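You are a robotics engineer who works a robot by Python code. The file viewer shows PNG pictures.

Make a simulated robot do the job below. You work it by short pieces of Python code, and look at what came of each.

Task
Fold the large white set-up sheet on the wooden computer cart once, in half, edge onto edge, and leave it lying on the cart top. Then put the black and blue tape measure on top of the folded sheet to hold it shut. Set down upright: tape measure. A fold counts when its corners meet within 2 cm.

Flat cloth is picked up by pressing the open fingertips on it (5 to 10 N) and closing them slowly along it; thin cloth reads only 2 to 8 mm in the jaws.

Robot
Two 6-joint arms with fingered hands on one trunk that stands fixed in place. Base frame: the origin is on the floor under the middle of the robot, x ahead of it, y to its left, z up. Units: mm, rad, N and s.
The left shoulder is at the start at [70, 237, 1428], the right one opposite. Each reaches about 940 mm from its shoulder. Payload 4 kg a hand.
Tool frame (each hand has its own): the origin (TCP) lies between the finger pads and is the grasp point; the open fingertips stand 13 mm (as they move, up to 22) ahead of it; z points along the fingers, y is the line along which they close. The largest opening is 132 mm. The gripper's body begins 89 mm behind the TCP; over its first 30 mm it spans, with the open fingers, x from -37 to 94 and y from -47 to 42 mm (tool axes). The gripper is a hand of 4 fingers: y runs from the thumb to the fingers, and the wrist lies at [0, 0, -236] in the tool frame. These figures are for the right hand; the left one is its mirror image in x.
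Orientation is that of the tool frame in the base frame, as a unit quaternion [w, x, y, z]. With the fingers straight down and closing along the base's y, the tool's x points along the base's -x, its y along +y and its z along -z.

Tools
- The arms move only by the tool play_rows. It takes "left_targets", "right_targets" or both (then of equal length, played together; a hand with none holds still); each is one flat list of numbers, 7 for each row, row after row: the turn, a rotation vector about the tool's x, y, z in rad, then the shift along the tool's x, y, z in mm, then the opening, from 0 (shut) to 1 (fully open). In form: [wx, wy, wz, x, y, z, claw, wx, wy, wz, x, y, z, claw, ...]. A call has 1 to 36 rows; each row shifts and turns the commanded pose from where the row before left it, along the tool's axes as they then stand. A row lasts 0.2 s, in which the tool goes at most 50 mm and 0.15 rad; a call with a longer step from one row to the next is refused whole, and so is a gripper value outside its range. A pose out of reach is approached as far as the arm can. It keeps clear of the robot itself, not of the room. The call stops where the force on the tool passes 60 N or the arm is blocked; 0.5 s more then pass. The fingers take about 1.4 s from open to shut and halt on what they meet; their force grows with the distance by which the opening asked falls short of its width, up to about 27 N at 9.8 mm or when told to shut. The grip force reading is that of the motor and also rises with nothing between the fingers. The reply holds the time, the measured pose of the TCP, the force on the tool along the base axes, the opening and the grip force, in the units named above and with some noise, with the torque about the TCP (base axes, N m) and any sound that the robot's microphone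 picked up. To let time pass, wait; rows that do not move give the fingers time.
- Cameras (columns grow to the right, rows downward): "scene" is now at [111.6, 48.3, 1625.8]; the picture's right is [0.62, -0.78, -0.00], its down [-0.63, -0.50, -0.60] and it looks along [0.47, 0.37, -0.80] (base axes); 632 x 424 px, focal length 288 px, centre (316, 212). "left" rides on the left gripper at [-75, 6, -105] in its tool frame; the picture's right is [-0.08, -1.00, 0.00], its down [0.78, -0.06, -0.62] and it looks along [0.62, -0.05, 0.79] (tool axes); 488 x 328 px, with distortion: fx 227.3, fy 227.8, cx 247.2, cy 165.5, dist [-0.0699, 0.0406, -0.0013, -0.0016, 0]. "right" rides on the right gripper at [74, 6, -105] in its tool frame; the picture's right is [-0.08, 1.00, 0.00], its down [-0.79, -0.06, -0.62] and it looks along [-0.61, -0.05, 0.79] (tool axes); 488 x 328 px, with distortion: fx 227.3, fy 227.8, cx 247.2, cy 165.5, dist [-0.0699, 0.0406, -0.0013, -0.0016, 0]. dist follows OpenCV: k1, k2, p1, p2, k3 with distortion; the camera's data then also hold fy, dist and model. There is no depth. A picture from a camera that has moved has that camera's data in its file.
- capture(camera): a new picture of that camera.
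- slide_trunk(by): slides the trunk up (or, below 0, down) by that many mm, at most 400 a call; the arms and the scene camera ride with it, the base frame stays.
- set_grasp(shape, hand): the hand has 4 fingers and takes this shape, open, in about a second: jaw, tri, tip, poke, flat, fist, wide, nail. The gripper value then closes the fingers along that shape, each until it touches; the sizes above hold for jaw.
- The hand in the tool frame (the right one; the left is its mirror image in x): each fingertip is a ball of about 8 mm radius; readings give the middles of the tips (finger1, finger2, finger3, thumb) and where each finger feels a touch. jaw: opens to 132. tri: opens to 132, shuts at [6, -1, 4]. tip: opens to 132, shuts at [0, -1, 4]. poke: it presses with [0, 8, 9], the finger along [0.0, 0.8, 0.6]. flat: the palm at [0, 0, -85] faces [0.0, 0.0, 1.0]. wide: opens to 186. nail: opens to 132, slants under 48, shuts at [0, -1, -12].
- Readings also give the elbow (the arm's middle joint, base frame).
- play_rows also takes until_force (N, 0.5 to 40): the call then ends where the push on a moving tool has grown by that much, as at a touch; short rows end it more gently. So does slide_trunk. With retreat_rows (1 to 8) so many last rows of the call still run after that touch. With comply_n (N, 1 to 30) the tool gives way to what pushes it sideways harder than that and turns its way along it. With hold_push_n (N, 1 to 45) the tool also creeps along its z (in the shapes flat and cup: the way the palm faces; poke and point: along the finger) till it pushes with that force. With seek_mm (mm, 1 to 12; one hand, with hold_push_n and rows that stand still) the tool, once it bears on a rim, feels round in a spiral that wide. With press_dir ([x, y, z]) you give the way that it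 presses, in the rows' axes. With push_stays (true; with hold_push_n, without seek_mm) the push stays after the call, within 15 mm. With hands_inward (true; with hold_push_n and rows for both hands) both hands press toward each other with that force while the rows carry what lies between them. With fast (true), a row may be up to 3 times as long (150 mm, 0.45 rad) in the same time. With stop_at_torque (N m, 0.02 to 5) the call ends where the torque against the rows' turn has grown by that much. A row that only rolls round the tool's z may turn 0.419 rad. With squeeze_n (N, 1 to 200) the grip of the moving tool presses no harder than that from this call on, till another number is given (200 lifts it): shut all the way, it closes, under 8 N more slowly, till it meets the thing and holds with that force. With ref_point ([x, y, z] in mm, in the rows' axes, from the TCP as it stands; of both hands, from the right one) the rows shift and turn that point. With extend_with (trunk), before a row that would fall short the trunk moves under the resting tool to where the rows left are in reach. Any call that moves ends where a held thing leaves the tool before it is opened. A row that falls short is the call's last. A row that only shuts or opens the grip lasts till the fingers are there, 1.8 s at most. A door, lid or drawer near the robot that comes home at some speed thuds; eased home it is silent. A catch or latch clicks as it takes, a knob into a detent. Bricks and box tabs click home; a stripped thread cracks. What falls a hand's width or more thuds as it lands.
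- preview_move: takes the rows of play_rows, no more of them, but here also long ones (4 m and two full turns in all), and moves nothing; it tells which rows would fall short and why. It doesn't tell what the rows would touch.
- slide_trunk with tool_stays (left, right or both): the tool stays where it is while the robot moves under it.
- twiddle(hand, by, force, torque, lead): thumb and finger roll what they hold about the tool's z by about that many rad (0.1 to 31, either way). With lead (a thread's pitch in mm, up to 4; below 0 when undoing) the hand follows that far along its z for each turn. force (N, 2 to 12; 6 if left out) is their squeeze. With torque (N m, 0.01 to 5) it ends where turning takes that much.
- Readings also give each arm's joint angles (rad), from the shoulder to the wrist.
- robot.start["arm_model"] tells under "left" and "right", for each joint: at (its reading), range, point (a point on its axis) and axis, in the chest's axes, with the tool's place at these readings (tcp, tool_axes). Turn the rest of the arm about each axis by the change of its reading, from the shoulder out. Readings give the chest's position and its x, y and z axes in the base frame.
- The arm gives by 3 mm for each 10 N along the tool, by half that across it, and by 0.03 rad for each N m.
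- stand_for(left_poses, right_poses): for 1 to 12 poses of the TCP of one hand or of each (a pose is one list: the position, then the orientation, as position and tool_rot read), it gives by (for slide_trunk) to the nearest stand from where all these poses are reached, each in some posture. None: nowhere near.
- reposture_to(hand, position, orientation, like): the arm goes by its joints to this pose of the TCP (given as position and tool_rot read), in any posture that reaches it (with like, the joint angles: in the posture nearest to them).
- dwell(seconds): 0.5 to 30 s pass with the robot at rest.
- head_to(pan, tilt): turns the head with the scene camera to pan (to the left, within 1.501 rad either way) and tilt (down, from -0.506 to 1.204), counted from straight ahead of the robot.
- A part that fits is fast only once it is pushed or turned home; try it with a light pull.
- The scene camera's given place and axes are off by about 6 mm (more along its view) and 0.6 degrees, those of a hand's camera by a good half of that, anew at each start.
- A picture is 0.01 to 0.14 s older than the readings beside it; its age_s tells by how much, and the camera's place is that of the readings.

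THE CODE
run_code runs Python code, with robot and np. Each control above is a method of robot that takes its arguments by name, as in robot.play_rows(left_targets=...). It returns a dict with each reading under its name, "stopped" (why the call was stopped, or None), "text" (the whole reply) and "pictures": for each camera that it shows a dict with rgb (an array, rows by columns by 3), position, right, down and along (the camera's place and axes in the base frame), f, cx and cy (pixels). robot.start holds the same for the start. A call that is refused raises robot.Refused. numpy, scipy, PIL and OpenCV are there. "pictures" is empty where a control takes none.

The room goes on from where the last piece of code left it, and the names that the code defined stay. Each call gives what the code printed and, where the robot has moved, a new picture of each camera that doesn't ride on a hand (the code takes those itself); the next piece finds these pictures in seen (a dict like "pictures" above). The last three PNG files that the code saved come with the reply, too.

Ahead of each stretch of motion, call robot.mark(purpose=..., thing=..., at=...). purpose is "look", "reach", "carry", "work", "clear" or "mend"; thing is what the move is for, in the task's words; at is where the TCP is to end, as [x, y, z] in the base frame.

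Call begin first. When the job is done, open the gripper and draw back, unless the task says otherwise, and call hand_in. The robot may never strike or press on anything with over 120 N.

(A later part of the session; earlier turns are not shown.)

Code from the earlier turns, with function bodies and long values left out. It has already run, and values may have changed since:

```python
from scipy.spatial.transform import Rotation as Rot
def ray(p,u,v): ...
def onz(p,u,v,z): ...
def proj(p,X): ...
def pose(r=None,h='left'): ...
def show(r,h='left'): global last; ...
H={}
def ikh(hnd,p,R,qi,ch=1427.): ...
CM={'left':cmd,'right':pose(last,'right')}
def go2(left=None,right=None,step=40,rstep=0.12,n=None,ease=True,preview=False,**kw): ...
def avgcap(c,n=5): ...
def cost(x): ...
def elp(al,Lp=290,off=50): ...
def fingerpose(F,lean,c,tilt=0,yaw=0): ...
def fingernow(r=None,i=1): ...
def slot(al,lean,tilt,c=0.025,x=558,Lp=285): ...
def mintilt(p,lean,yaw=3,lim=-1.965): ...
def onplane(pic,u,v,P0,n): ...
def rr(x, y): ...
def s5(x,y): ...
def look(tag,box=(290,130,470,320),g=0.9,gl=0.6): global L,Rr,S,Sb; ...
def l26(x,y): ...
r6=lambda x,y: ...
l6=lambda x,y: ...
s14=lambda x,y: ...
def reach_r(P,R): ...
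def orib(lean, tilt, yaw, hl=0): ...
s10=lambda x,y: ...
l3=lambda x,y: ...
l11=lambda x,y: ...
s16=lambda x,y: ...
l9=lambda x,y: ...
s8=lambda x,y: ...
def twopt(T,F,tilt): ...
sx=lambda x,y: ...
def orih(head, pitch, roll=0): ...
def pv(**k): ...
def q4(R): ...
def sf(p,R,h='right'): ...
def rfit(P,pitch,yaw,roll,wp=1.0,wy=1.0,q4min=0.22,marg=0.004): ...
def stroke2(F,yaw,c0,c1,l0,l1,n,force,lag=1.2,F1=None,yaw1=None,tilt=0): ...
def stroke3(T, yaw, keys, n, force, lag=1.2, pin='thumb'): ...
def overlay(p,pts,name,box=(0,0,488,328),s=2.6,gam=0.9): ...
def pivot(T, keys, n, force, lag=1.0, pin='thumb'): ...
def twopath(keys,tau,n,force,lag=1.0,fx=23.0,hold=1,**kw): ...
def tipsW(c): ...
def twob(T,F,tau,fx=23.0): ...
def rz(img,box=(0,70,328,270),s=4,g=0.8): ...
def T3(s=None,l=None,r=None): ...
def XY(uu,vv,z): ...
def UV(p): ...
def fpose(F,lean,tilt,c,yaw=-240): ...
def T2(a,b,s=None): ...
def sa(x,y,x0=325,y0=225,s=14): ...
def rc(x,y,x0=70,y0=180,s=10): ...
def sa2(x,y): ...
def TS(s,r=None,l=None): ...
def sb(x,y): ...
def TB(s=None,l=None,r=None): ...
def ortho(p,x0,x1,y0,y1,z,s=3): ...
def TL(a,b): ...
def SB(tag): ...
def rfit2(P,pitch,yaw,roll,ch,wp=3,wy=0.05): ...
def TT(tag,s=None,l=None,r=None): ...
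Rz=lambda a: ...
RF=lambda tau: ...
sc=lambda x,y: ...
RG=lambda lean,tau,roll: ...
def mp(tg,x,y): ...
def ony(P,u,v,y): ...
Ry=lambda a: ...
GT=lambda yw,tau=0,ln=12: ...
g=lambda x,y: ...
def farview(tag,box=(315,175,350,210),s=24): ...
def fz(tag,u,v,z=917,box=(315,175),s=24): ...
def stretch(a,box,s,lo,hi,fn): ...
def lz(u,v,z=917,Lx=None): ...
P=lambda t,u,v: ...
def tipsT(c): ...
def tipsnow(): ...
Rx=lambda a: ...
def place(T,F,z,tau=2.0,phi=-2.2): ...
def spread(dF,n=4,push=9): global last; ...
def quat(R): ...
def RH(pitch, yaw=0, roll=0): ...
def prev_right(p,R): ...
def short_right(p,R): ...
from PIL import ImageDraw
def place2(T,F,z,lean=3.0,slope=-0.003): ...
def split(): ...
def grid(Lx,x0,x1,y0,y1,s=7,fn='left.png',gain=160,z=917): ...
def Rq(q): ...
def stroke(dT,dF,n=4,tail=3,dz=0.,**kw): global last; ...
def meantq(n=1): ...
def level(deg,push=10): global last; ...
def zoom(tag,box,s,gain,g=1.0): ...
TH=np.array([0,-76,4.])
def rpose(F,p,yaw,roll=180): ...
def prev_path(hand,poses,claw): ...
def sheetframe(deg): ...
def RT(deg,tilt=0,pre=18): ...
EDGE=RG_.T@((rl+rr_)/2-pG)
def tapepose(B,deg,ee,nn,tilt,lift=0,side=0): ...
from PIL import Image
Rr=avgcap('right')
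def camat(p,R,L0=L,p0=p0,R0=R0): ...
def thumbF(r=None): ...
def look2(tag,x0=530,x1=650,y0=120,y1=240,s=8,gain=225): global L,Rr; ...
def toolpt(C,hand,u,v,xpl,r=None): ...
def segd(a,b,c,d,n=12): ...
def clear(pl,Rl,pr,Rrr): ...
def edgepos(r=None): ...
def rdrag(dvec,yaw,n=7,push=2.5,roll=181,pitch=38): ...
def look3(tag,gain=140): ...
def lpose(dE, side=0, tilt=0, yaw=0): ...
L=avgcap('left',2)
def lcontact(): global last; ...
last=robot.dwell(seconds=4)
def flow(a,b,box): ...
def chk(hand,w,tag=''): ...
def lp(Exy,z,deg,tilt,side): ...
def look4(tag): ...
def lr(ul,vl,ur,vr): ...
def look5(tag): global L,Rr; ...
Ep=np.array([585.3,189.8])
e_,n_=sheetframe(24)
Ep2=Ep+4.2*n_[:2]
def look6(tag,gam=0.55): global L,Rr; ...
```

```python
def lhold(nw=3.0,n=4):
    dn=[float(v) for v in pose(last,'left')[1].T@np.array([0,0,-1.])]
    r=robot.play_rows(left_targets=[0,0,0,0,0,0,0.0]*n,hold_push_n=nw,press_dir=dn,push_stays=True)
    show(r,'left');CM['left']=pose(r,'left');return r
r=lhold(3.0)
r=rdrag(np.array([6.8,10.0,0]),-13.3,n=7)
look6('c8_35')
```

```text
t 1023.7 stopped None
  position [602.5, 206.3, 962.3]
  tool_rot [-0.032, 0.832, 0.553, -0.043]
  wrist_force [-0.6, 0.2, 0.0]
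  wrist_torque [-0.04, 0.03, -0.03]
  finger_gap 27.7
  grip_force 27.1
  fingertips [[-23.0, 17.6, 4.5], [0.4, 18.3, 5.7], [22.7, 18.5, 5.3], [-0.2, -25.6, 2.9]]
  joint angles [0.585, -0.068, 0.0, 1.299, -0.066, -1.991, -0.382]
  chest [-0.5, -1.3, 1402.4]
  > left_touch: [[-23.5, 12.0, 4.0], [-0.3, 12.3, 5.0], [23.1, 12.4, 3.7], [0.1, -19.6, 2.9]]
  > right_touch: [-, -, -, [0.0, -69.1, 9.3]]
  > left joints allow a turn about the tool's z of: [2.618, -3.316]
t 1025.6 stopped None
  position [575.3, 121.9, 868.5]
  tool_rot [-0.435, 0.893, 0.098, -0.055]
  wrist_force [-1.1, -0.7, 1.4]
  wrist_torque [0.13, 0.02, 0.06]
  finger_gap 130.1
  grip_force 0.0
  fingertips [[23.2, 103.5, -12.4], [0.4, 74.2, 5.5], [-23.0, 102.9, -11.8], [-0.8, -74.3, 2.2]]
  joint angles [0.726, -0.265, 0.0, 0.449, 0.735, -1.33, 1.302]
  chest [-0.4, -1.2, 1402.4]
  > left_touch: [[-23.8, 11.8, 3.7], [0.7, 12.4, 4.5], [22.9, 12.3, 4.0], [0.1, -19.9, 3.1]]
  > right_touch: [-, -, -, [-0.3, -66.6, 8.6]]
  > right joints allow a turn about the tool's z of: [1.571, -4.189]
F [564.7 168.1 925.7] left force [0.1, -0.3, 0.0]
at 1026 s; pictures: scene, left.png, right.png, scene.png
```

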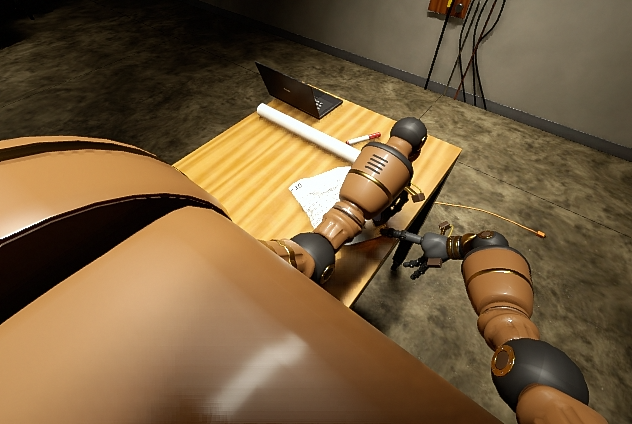

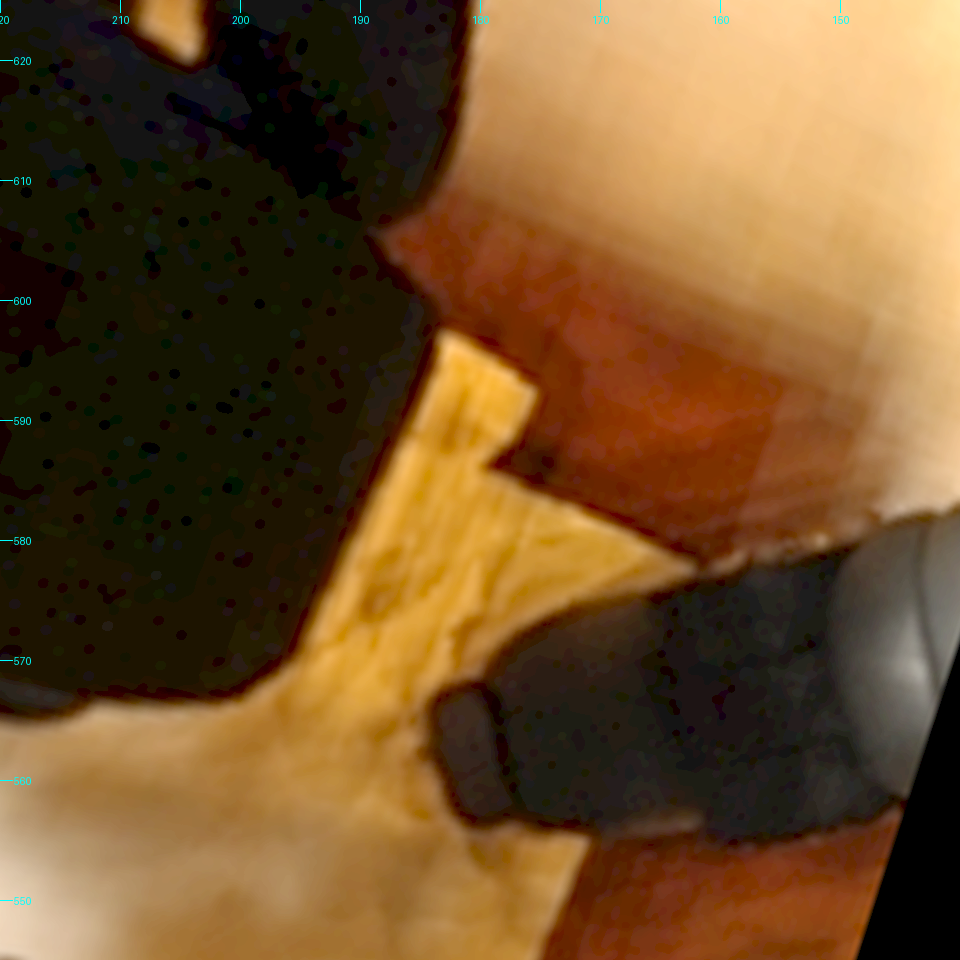

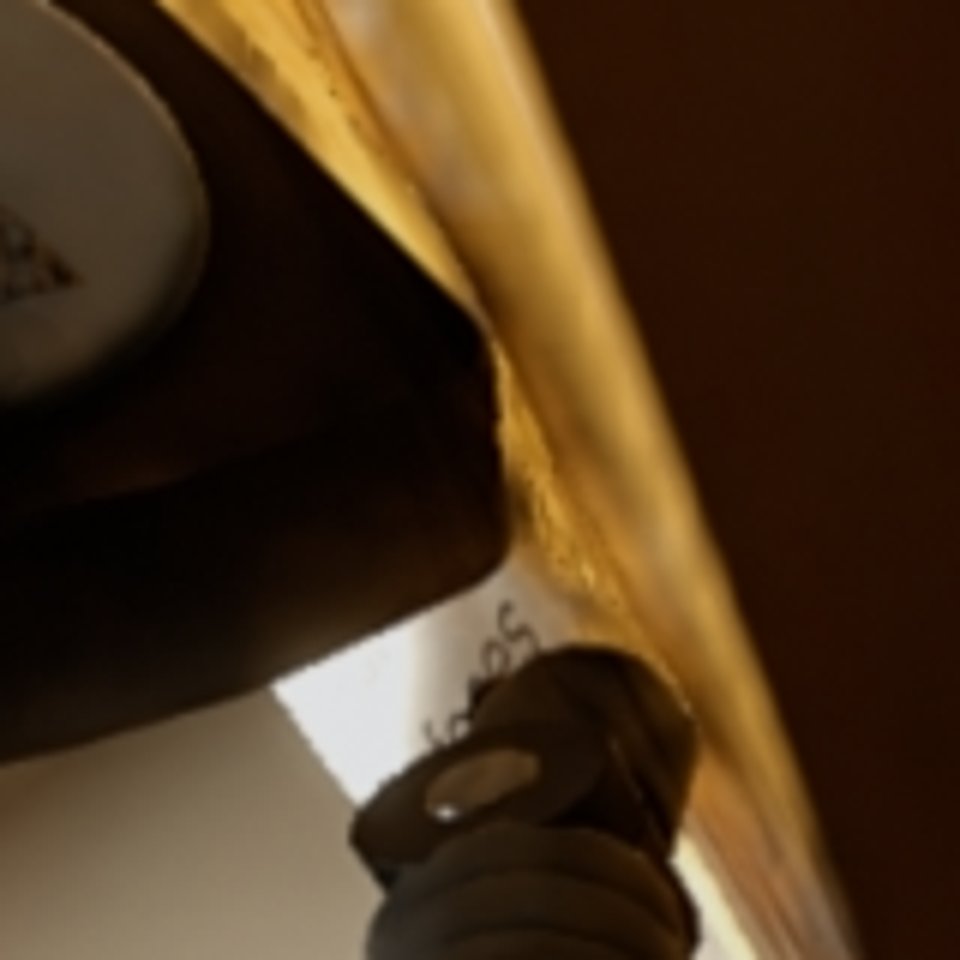

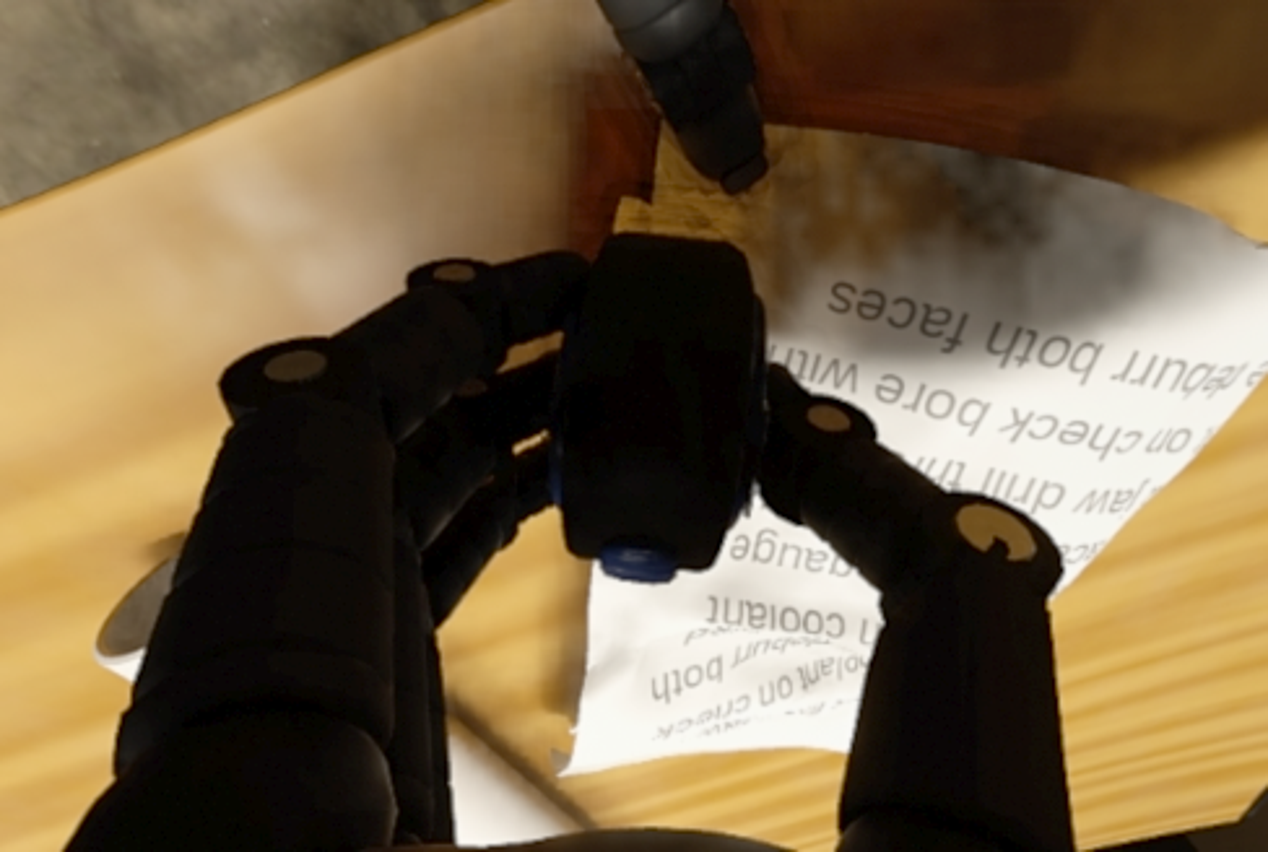

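```python
r=lhold(7.5,n=6)
r=rdrag(np.array([2.4,5.6,0]),-12.7,n=5)
look6('c8_36')
```

```text
t 1027.7 stopped None
  position [602.7, 206.2, 961.2]
  tool_rot [-0.032, 0.832, 0.553, -0.043]
  wrist_force [0.2, 0.8, 4.5]
  wrist_torque [-0.09, 0.03, -0.02]
  finger_gap 27.9
  grip_force 26.7
  fingertips [[-23.0, 17.6, 4.5], [0.4, 18.3, 5.7], [22.7, 18.5, 5.3], [-0.2, -25.6, 2.9]]
  joint angles [0.585, -0.066, 0.0, 1.295, -0.063, -1.99, -0.382]
  chest [-0.9, -1.1, 1402.4]
  > left_touch: [[-23.1, 12.4, 4.2], [0.3, 12.4, 4.7], [23.3, 12.0, 3.6], [-0.4, -20.0, 2.7]]
  > left joints allow a turn about the tool's z of: [2.618, -3.316]
t 1029.1 stopped None
  position [578.6, 127.2, 866.6]
  tool_rot [-0.437, 0.893, 0.09, -0.05]
  wrist_force [-0.4, -0.6, 0.9]
  wrist_torque [0.1, 0.02, 0.04]
  finger_gap 131.6
  grip_force 0.1
  fingertips [[23.2, 103.5, -12.4], [0.4, 74.2, 5.5], [-23.0, 102.9, -11.8], [-0.3, -75.7, 4.8]]
  joint angles [0.731, -0.269, 0.0, 0.435, 0.744, -1.306, 1.306]
  chest [-0.8, -1.2, 1402.4]
  > left_touch: [[-22.9, 12.2, 3.8], [-0.1, 11.9, 5.4], [23.0, 12.4, 4.0], [0.9, -20.3, 3.3]]
  > right joints allow a turn about the tool's z of: [1.571, -4.189]
F [568.6 176.4 923.5] left force [-0.4, 0.6, 5.4]
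at 1029 s; pictures: scene, left.png, right.png, scene.png
```

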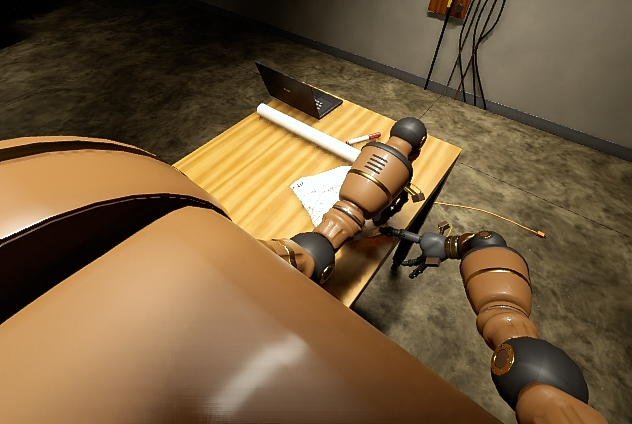

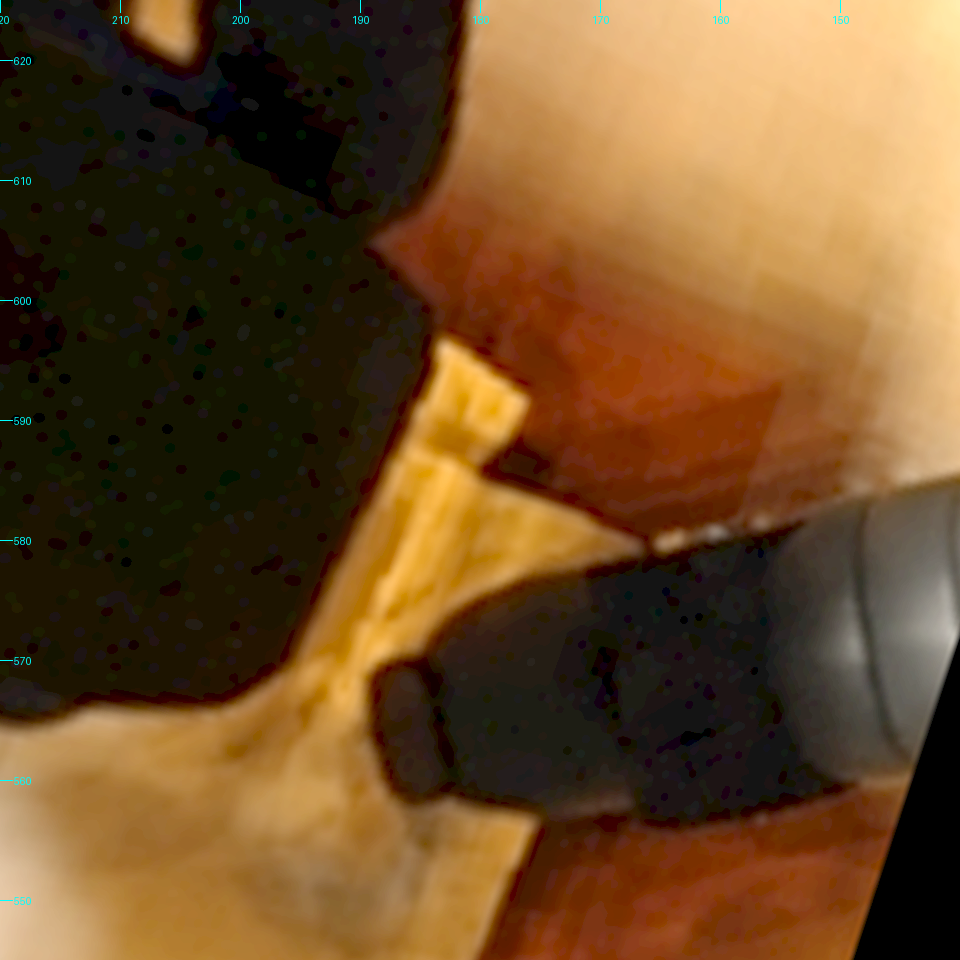

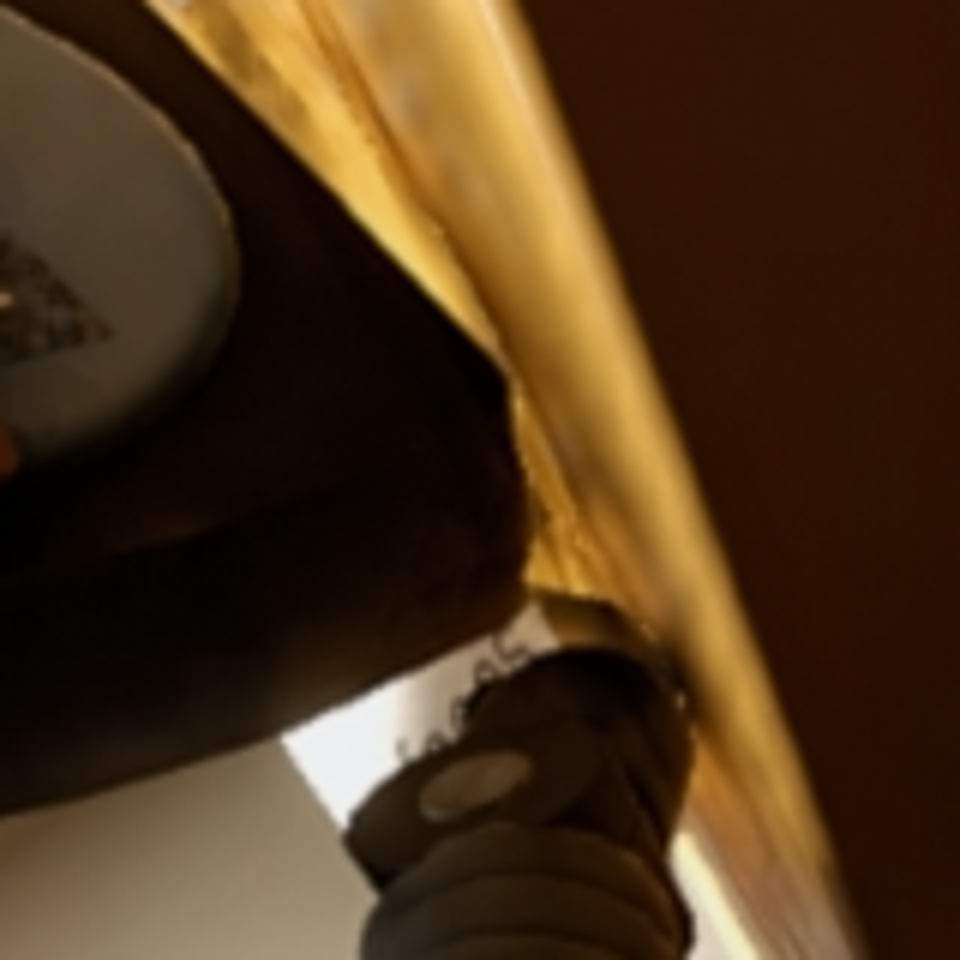

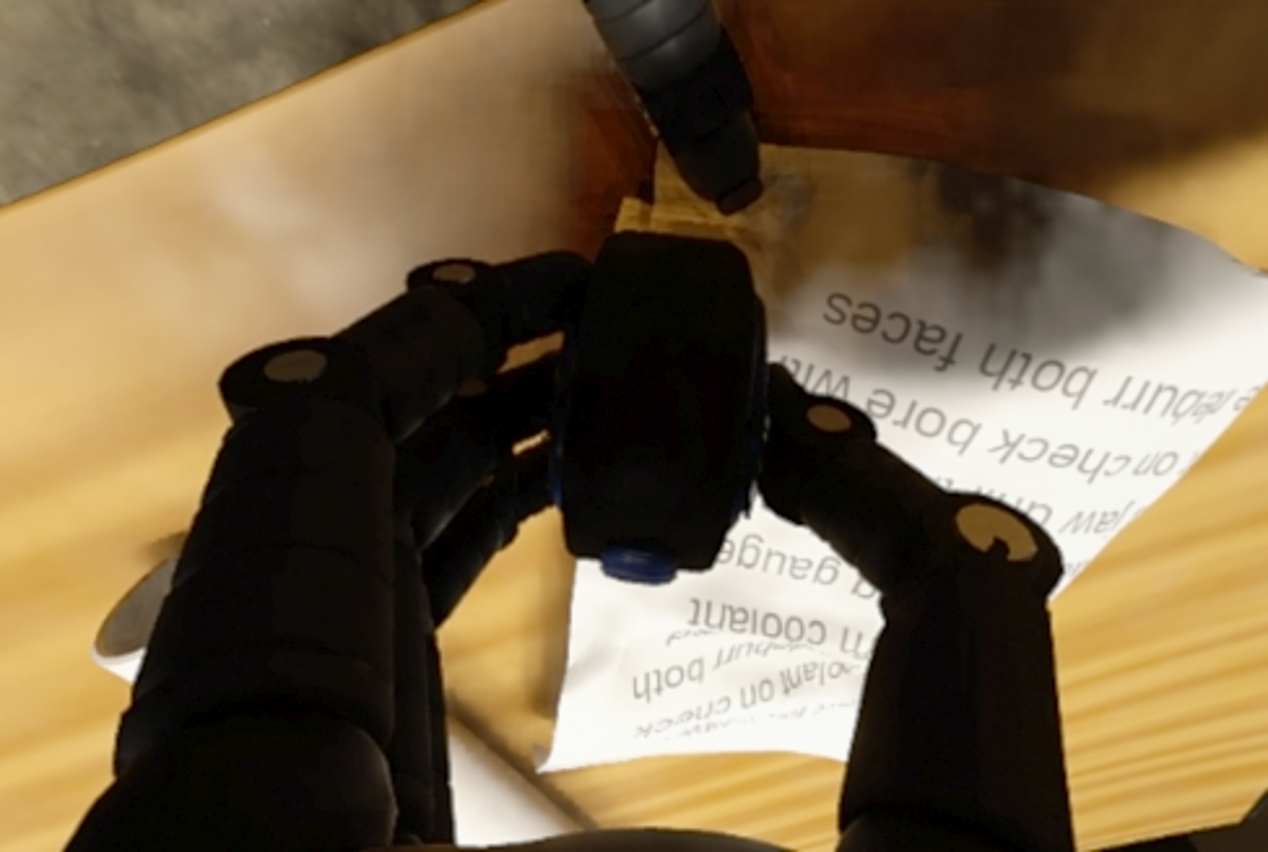

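```python
a=np.hstack([H[k]['rgb'][255:320,190:260] for k in ('c8_33l','c8_35l','c8_36l')])
Image.fromarray(a).resize((210*7,65*7),Image.BICUBIC).save('left.png')
S=avgcap('scene');H['c8_36s']=S
Image.fromarray(S['rgb'][140:230,280:380]).resize((1000,900),Image.BICUBIC).save('scene.png')
for z in (916,922,930,940): print(z,lz(540,742,z).round(0),lz(538,772,z).round(0))
qL=np.array(last['left_joint angles']);qi=qL.copy();qi[6]=1.1
for Exy,z,deg,tilt,side in [((603,197),950,-64,15,0),((603,197),935,-64,22,0),((603,197),920,-64,28,0),((603,197),913,-64,30,0),((603,197),913,-64,33,0),((603,197),915,-64,0,0)]:
    w=lp(np.array(Exy,float),z,deg,tilt,side);q,err=ikh('left',*w,qi,ch=1402.4);print((z,tilt),w[0].round(0),'err %.1f'%err,q.round(2),'m %.2f'%(q[1]+0.06+0.3*q[0]),'cam',(w[0]+w[1]@np.array([-75,6,-105])).round(0))
```

```text
916 [724. 415. 916.] [740. 446. 916.]
922 [719. 404. 922.] [734. 434. 922.]
930 [712. 389. 930.] [726. 417. 930.]
940 [703. 371. 940.] [716. 397. 940.]
(950, 15) [584. 208. 997.] err 0.0 [ 0.44 -0.12  0.    1.64 -0.21 -1.98  1.08] m 0.07 cam [ 645.  173. 1106.]
(935, 22) [590. 205. 984.] err 0.0 [ 0.51 -0.15  0.    1.48 -0.28 -2.01  1.07] m 0.07 cam [ 661.  165. 1084.]
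(920, 28) [594. 203. 971.] err 0.6 [ 0.57 -0.16  0.    1.32 -0.32 -2.01  1.08] m 0.07 cam [ 675.  158. 1061.]
(913, 30) [596. 202. 964.] err 0.0 [ 0.59 -0.16  0.    1.26 -0.33 -2.    1.09] m 0.08 cam [ 679.  156. 1051.]
(913, 33) [598. 201. 965.] err 2.3 [ 0.63 -0.17  0.    1.18 -0.36 -2.01  1.09] m 0.08 cam [ 686.  153. 1047.]
(915, 0) [574. 213. 955.] err 0.0 [ 0.21 -0.05  0.    1.8  -0.   -1.69  1.13] m 0.08 cam [ 607.  192. 1078.]
at 1029 s; pictures: left.png, scene.png
```

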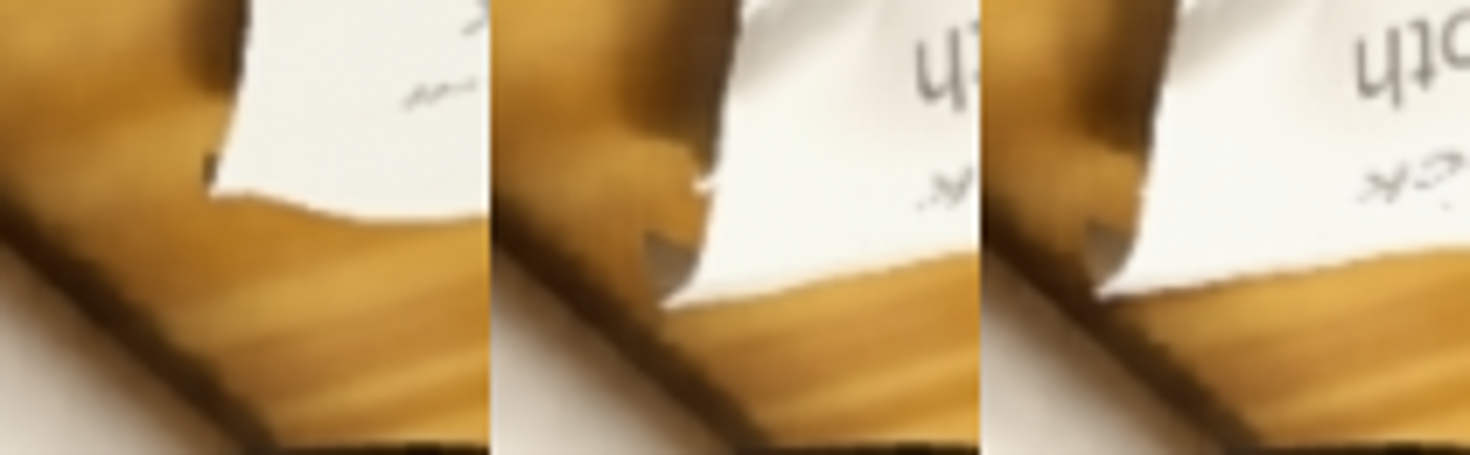

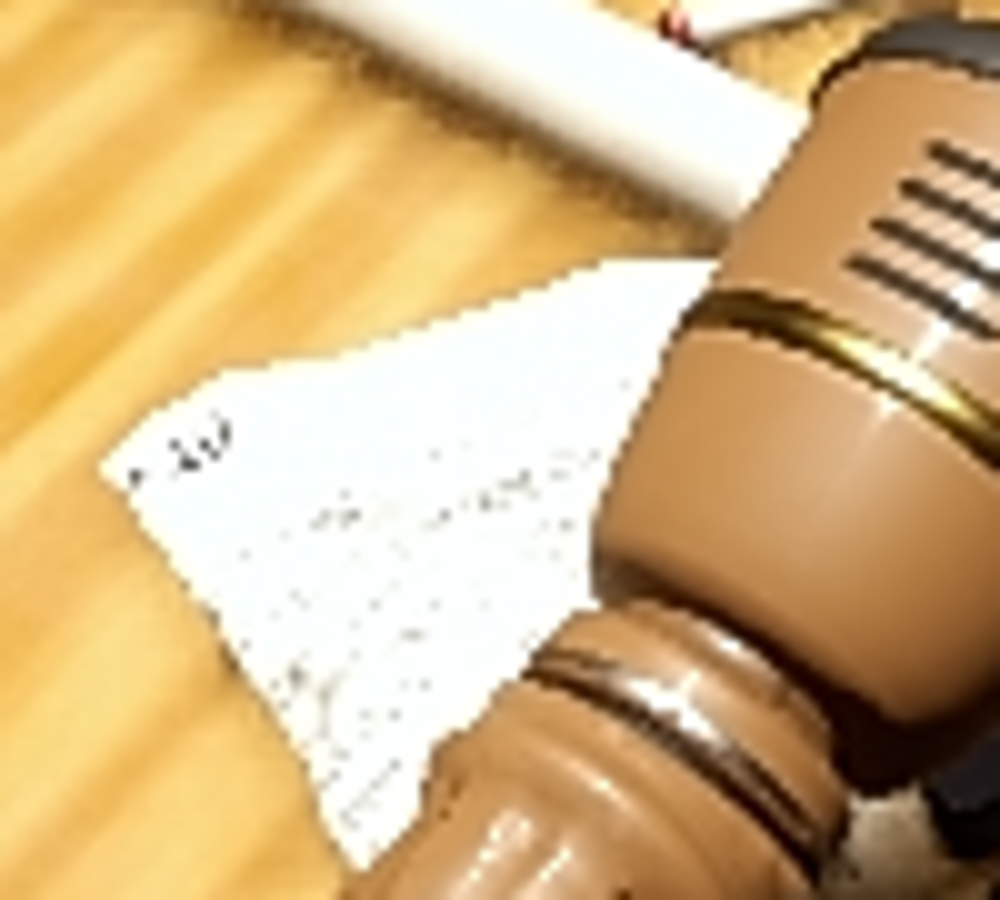

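```python
def mirror(C,p,q):
    o,d=ray(C,*p);o2,d2=ray(C,*q);o2=o2.copy();d2=d2.copy();o2[2]=2*915-o2[2];d2[2]*=-1
    t=np.linalg.lstsq(np.c_[d,-d2],o2-o,rcond=None)[0];a=o+d*t[0];b=o2+d2*t[1]
    return a.round(1),np.linalg.norm(a-b).round(1)
f=lambda X,Y,k:(190+(X-490*k)/7-.5,255+Y/7-.5)
print('33',mirror(H['c8_33l'],f(208,196,0),f(204,155,0)))
print('35',mirror(H['c8_35l'],f(660,308,1),f(643,232,1)))
print('36',mirror(H['c8_36l'],f(1093,298,2),f(1087,222,2)))
for z in (916,920,925,930): print('tip',z,onz(H['c8_35l'],*f(694,186,1),z).round(0))
a=np.hstack([H[k]['rgb'][265:305,203:238] for k in ('c8_33l','c8_34l','c8_35l','c8_36l')])
Image.fromarray(a).resize((140*11,40*11),Image.BICUBIC).save('left.png')
```

```text
33 (array([703.9, 410.7, 919. ]), np.float64(0.7))
35 (array([725.5, 442.2, 922.7]), np.float64(3.6))
36 (array([734.9, 434. , 922.6]), np.float64(1.8))
tip 916 [705. 412. 916.]
tip 920 [702. 405. 920.]
tip 925 [699. 395. 925.]
tip 930 [695. 386. 930.]
at 1029 s; pictures: left.png
```

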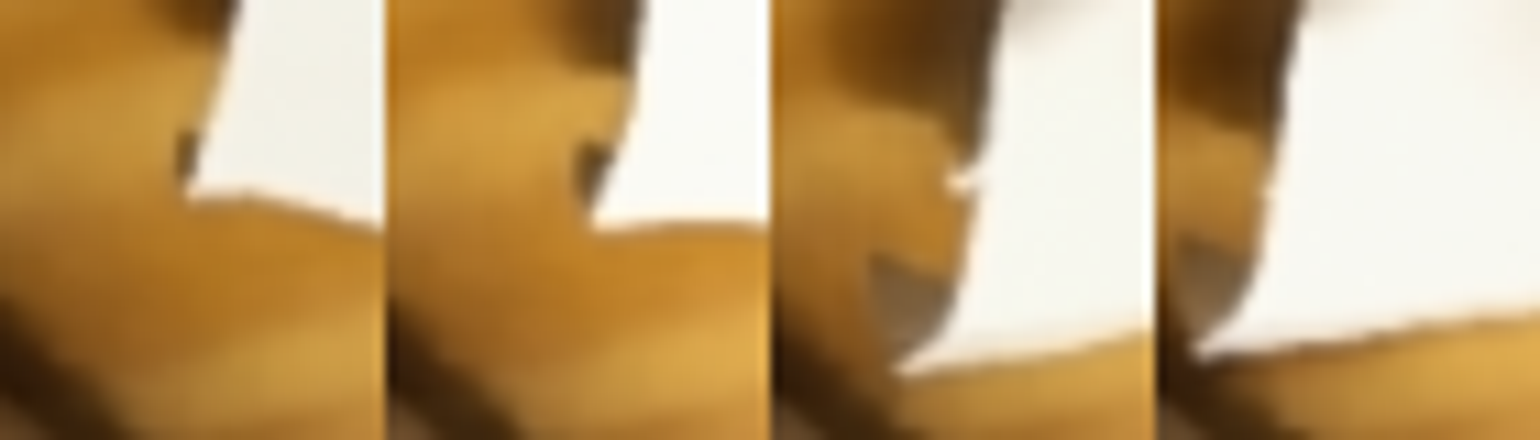

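```python
CM['left']=pose(last,'left')
e_,n_=sheetframe(23)
w1=lpose([0,0,-2.4]+0.5*n_,side=-11.5)
w2=lpose([0,0,-1.5]+0.5*n_+0.5*e_,side=-12,tilt=-8)
w3=lpose([0,0,0.3]+0.5*n_+1.0*e_,side=-12,tilt=-16)
print(np.degrees(Rot.from_matrix(w3[1]@RT(23,0).T).as_rotvec())@np.c_[e_,n_,[0,0,1]])
R3=RT(23,0);w3=(w3[0]+w3[1]@EDGE-R3@EDGE,R3)
print(prev_path('left',[w1,w2,w3],0.0))
robot.mark(purpose='carry',thing='tape measure',at=[float(v) for v in w3[0]])
r=go2(left=[(*w1,0.0),(*w2,0.0),(*w3,0.0)],n=14)
print(edgepos(),thumbF(),last['right_wrist_force'])
look6('c8_37',gam=0.8)
```

```text
[-0.55 -0.02 -1.68]
every row is in reach
t 1032.7 stopped None
  position [598.9, 221.9, 954.1]
  tool_rot [0.128, 0.819, 0.55, -0.102]
  wrist_force [0.4, -1.7, 3.6]
  wrist_torque [0.09, 0.02, 0.0]
  finger_gap 27.9
  grip_force 27.1
  fingertips [[-22.8, 17.8, 4.4], [0.4, 18.3, 5.7], [22.7, 18.5, 5.3], [-0.2, -25.6, 2.9]]
  joint angles [0.506, 0.136, 0.0, 1.363, 0.469, -1.89, -0.312]
  chest [-0.6, -1.6, 1402.4]
  > left_touch: [[-22.5, 12.3, 5.1], [-0.5, 12.1, 4.9], [23.5, 11.7, 4.3], [0.7, -20.1, 3.3]]
  > right_touch: [-, -, -, [0.6, -67.8, 9.5]]
  > left joints allow a turn about the tool's z of: [2.618, -3.316]
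[584.22 192.24 914.06] [568.73 176.08 923.48] [0.7, -0.2, 1.2]
at 1033 s; pictures: scene, left.png, right.png, scene.png
```

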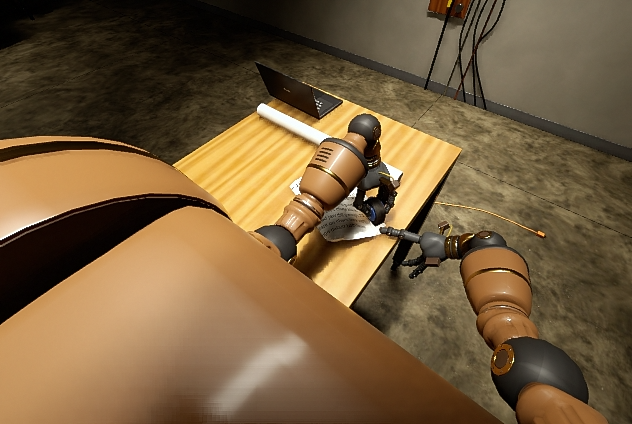

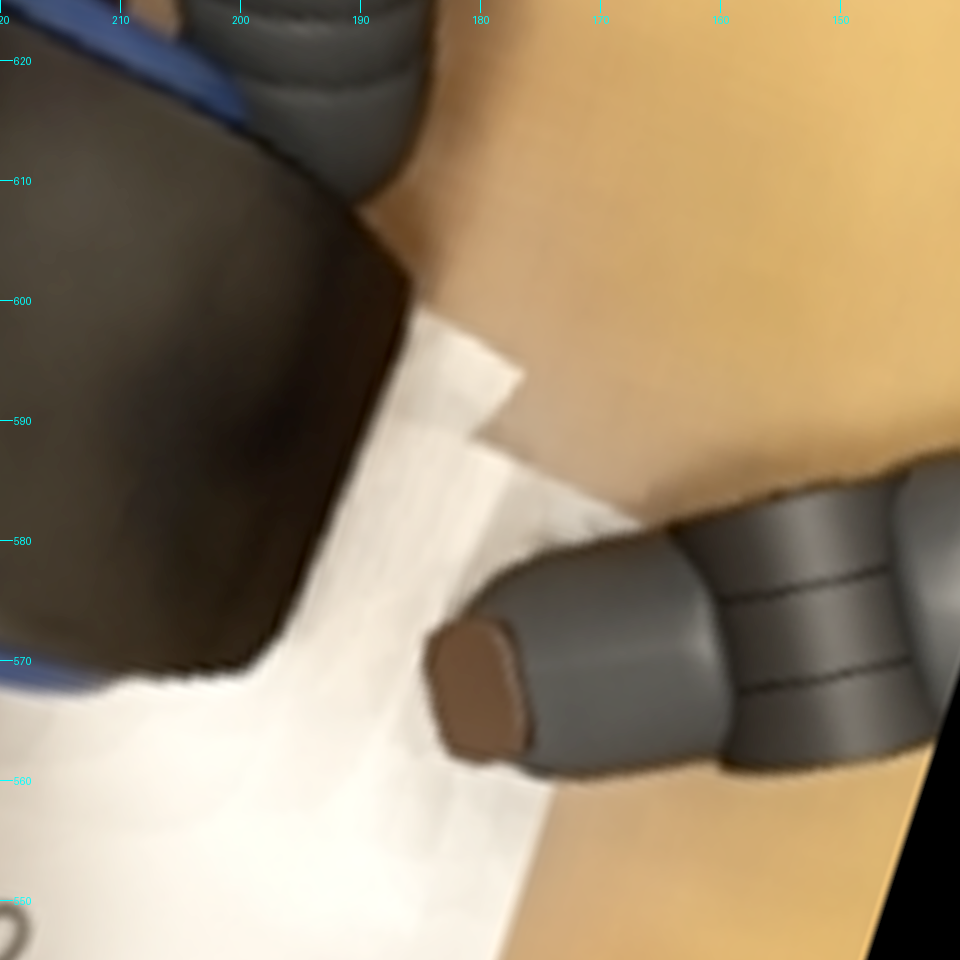

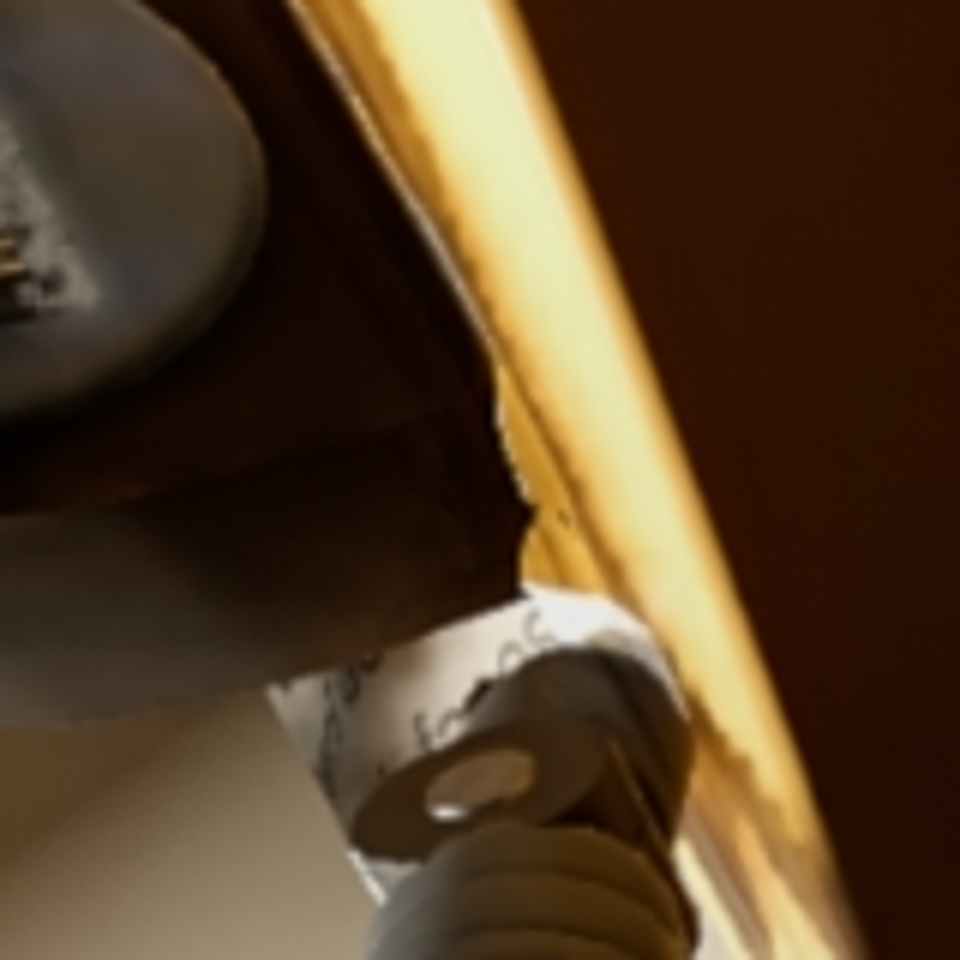

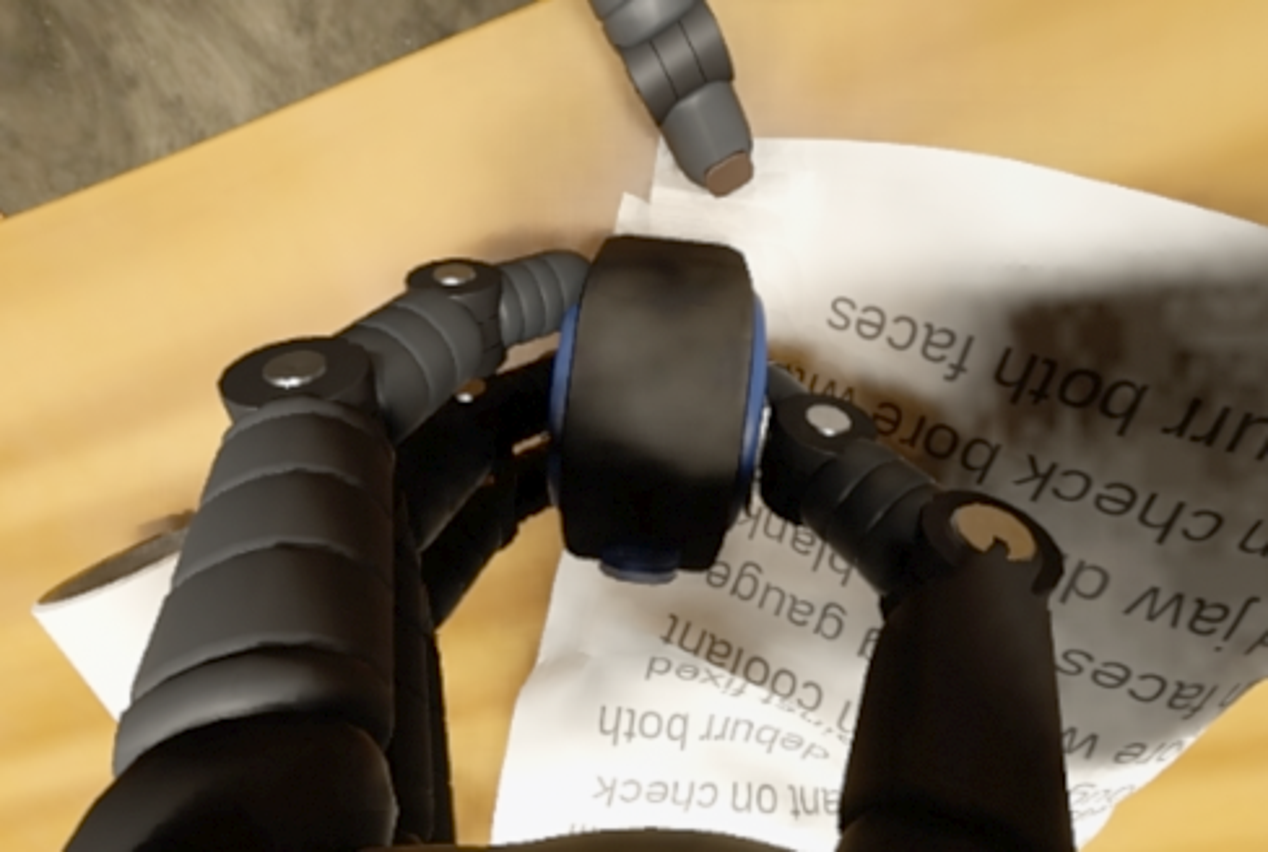

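```python
pr,Rr0=pose(last,'right');qR=np.array(last['right_joint angles'])
def rcam(p,R): return camat(p,R,Rr,pr,Rr0)
Hc=np.array([725,425,922.]);res=[]
for pitch in (5,20,35):
  for yaw in (15,30,45):
    for roll in (180,150):
      for cam in [(720,60,1000),(680,80,1000),(760,40,1000)]:
        R=RH(pitch,yaw,roll);p=np.array(cam,float)-R@np.array([74,6,-105.])
        uv=proj(rcam(p,R),Hc)[0]
        if not(20<uv[0]<468 and 15<uv[1]<130): continue
        pts=[p+R@np.array(v) for v in ([0,-76,4],[0,74,5],[23,103,-12],[-23,103,-12])]
        if any(t[1]>110 and t[2]<990 for t in pts): continue
        q,err=ikh('right',p,R,qR,ch=1402)
        res.append((pitch,yaw,roll,cam,round(err,1),round(q[1]+0.06+0.3*q[0],2),q.round(2),uv.round(0),np.round(pts[0]),np.round(pts[1])))
for x in res:
    if x[4]<1 and x[5]>0: print(x)
print(len(res))
```

```text
(35, 15, 180, (760, 40, 1000), np.float64(0.0), np.float64(0.05), array([ 0.93, -0.28,  0.  ,  0.28,  0.87, -0.93,  1.59]), array([164., 105.]), array([ 724.,  191., 1005.]), array([702., 109., 881.]))
1
at 1033 s; pictures: none, as the robot has not moved
```

```python
def campose(cam,pitch,yaw,roll=180):
    R=RH(pitch,yaw,roll);return np.array(cam,float)-R@np.array([74,6,-105.]),R
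CM['right']=pose(last,'right')
w0=rpose((567,172,934),38,-13,181);w1=rpose((575,135,950),38,-13,181);w2=campose((715,10,975),35,5);w3=campose((738,15,985),33,17)
for w in (w0,w1,w2,w3):
    chk('right',w);print('   thumb',(w[0]+w[1]@TH).round(0),'finger',(w[0]+w[1]@np.array([0,74,5.])).round(0))
print(proj(rcam(*w3),[Hc,(600,190,916)]))
txt=prev_path('right',[w0,w1,w2,w3],1.0);print(txt)
```

```text
[577. 123. 877.] err 0.0 [ 0.7  -0.27  0.    0.53  0.72 -1.36  1.34] m -0.000
   thumb [567. 172. 934.] finger [585.  82. 815.]
 [585.  86. 893.] err 0.0 [ 0.65 -0.22  0.    0.67  0.73 -1.47  1.38] m 0.035
   thumb [575. 135. 950.] finger [593.  45. 831.]
 [649. 106. 920.] err 0.0 [ 0.66 -0.24  0.    0.71  0.8  -1.25  1.57] m 0.023
   thumb [653. 152. 980.] finger [646.  67. 856.]
 [694. 124. 933.] err 0.0 [ 0.7  -0.27  0.    0.65  0.81 -1.03  1.68] m 0.004
   thumb [707. 167. 994.] finger [683.  89. 868.]
[[158.22 100.21]
 [250.36 222.23]]
every row is in reach
at 1033 s; pictures: scene
```

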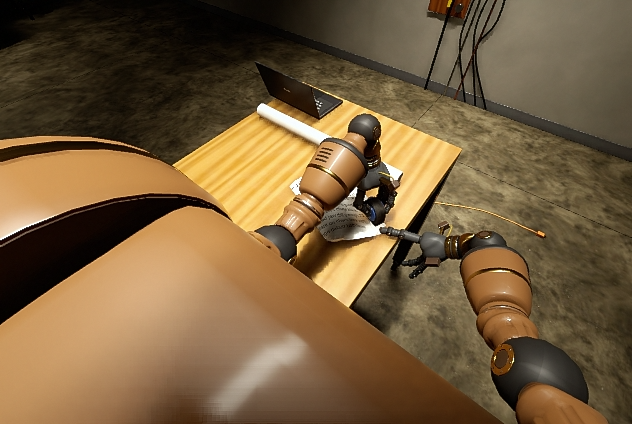

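```python
robot.mark(purpose='look',thing='set-up sheet, header corners',at=[float(v) for v in w3[0]])
r=go2(right=[(*w0,1.0),(*w1,1.0),(*w2,1.0),(*w3,1.0)],step=25)
look6('c8_38',gam=0.8)
Rr=avgcap('right',10);H['c8_38r']=Rr
Image.fromarray(Rr['rgb'][60:260,110:310]).resize((1200,1200),Image.BICUBIC).save('right.png')
Image.fromarray(Rr['rgb'][75:145,125:195]).resize((1050,1050),Image.BICUBIC).save('scene.png')
```

```text
t 1035.6 stopped None
  position [691.9, 124.6, 930.1]
  tool_rot [-0.472, 0.869, -0.131, 0.071]
  wrist_force [0.1, 0.5, -0.2]
  wrist_torque [0.0, 0.02, 0.0]
  finger_gap 131.1
  grip_force 0.1
  fingertips [[23.2, 103.5, -12.4], [0.4, 74.2, 5.5], [-23.0, 102.9, -11.8], [-0.5, -74.2, 2.7]]
  joint angles [0.693, -0.269, 0.0, 0.656, 0.805, -1.033, 1.686]
  chest [-0.3, -1.5, 1402.4]
  > left_touch: [[-23.2, 11.3, 4.8], [0.4, 13.0, 4.4], [23.8, 11.9, 4.7], [-0.4, -20.2, 3.1]]
  > right joints allow a turn about the tool's z of: [1.222, -4.712]
at 1036 s; pictures: scene, left.png, right.png, scene.png
```

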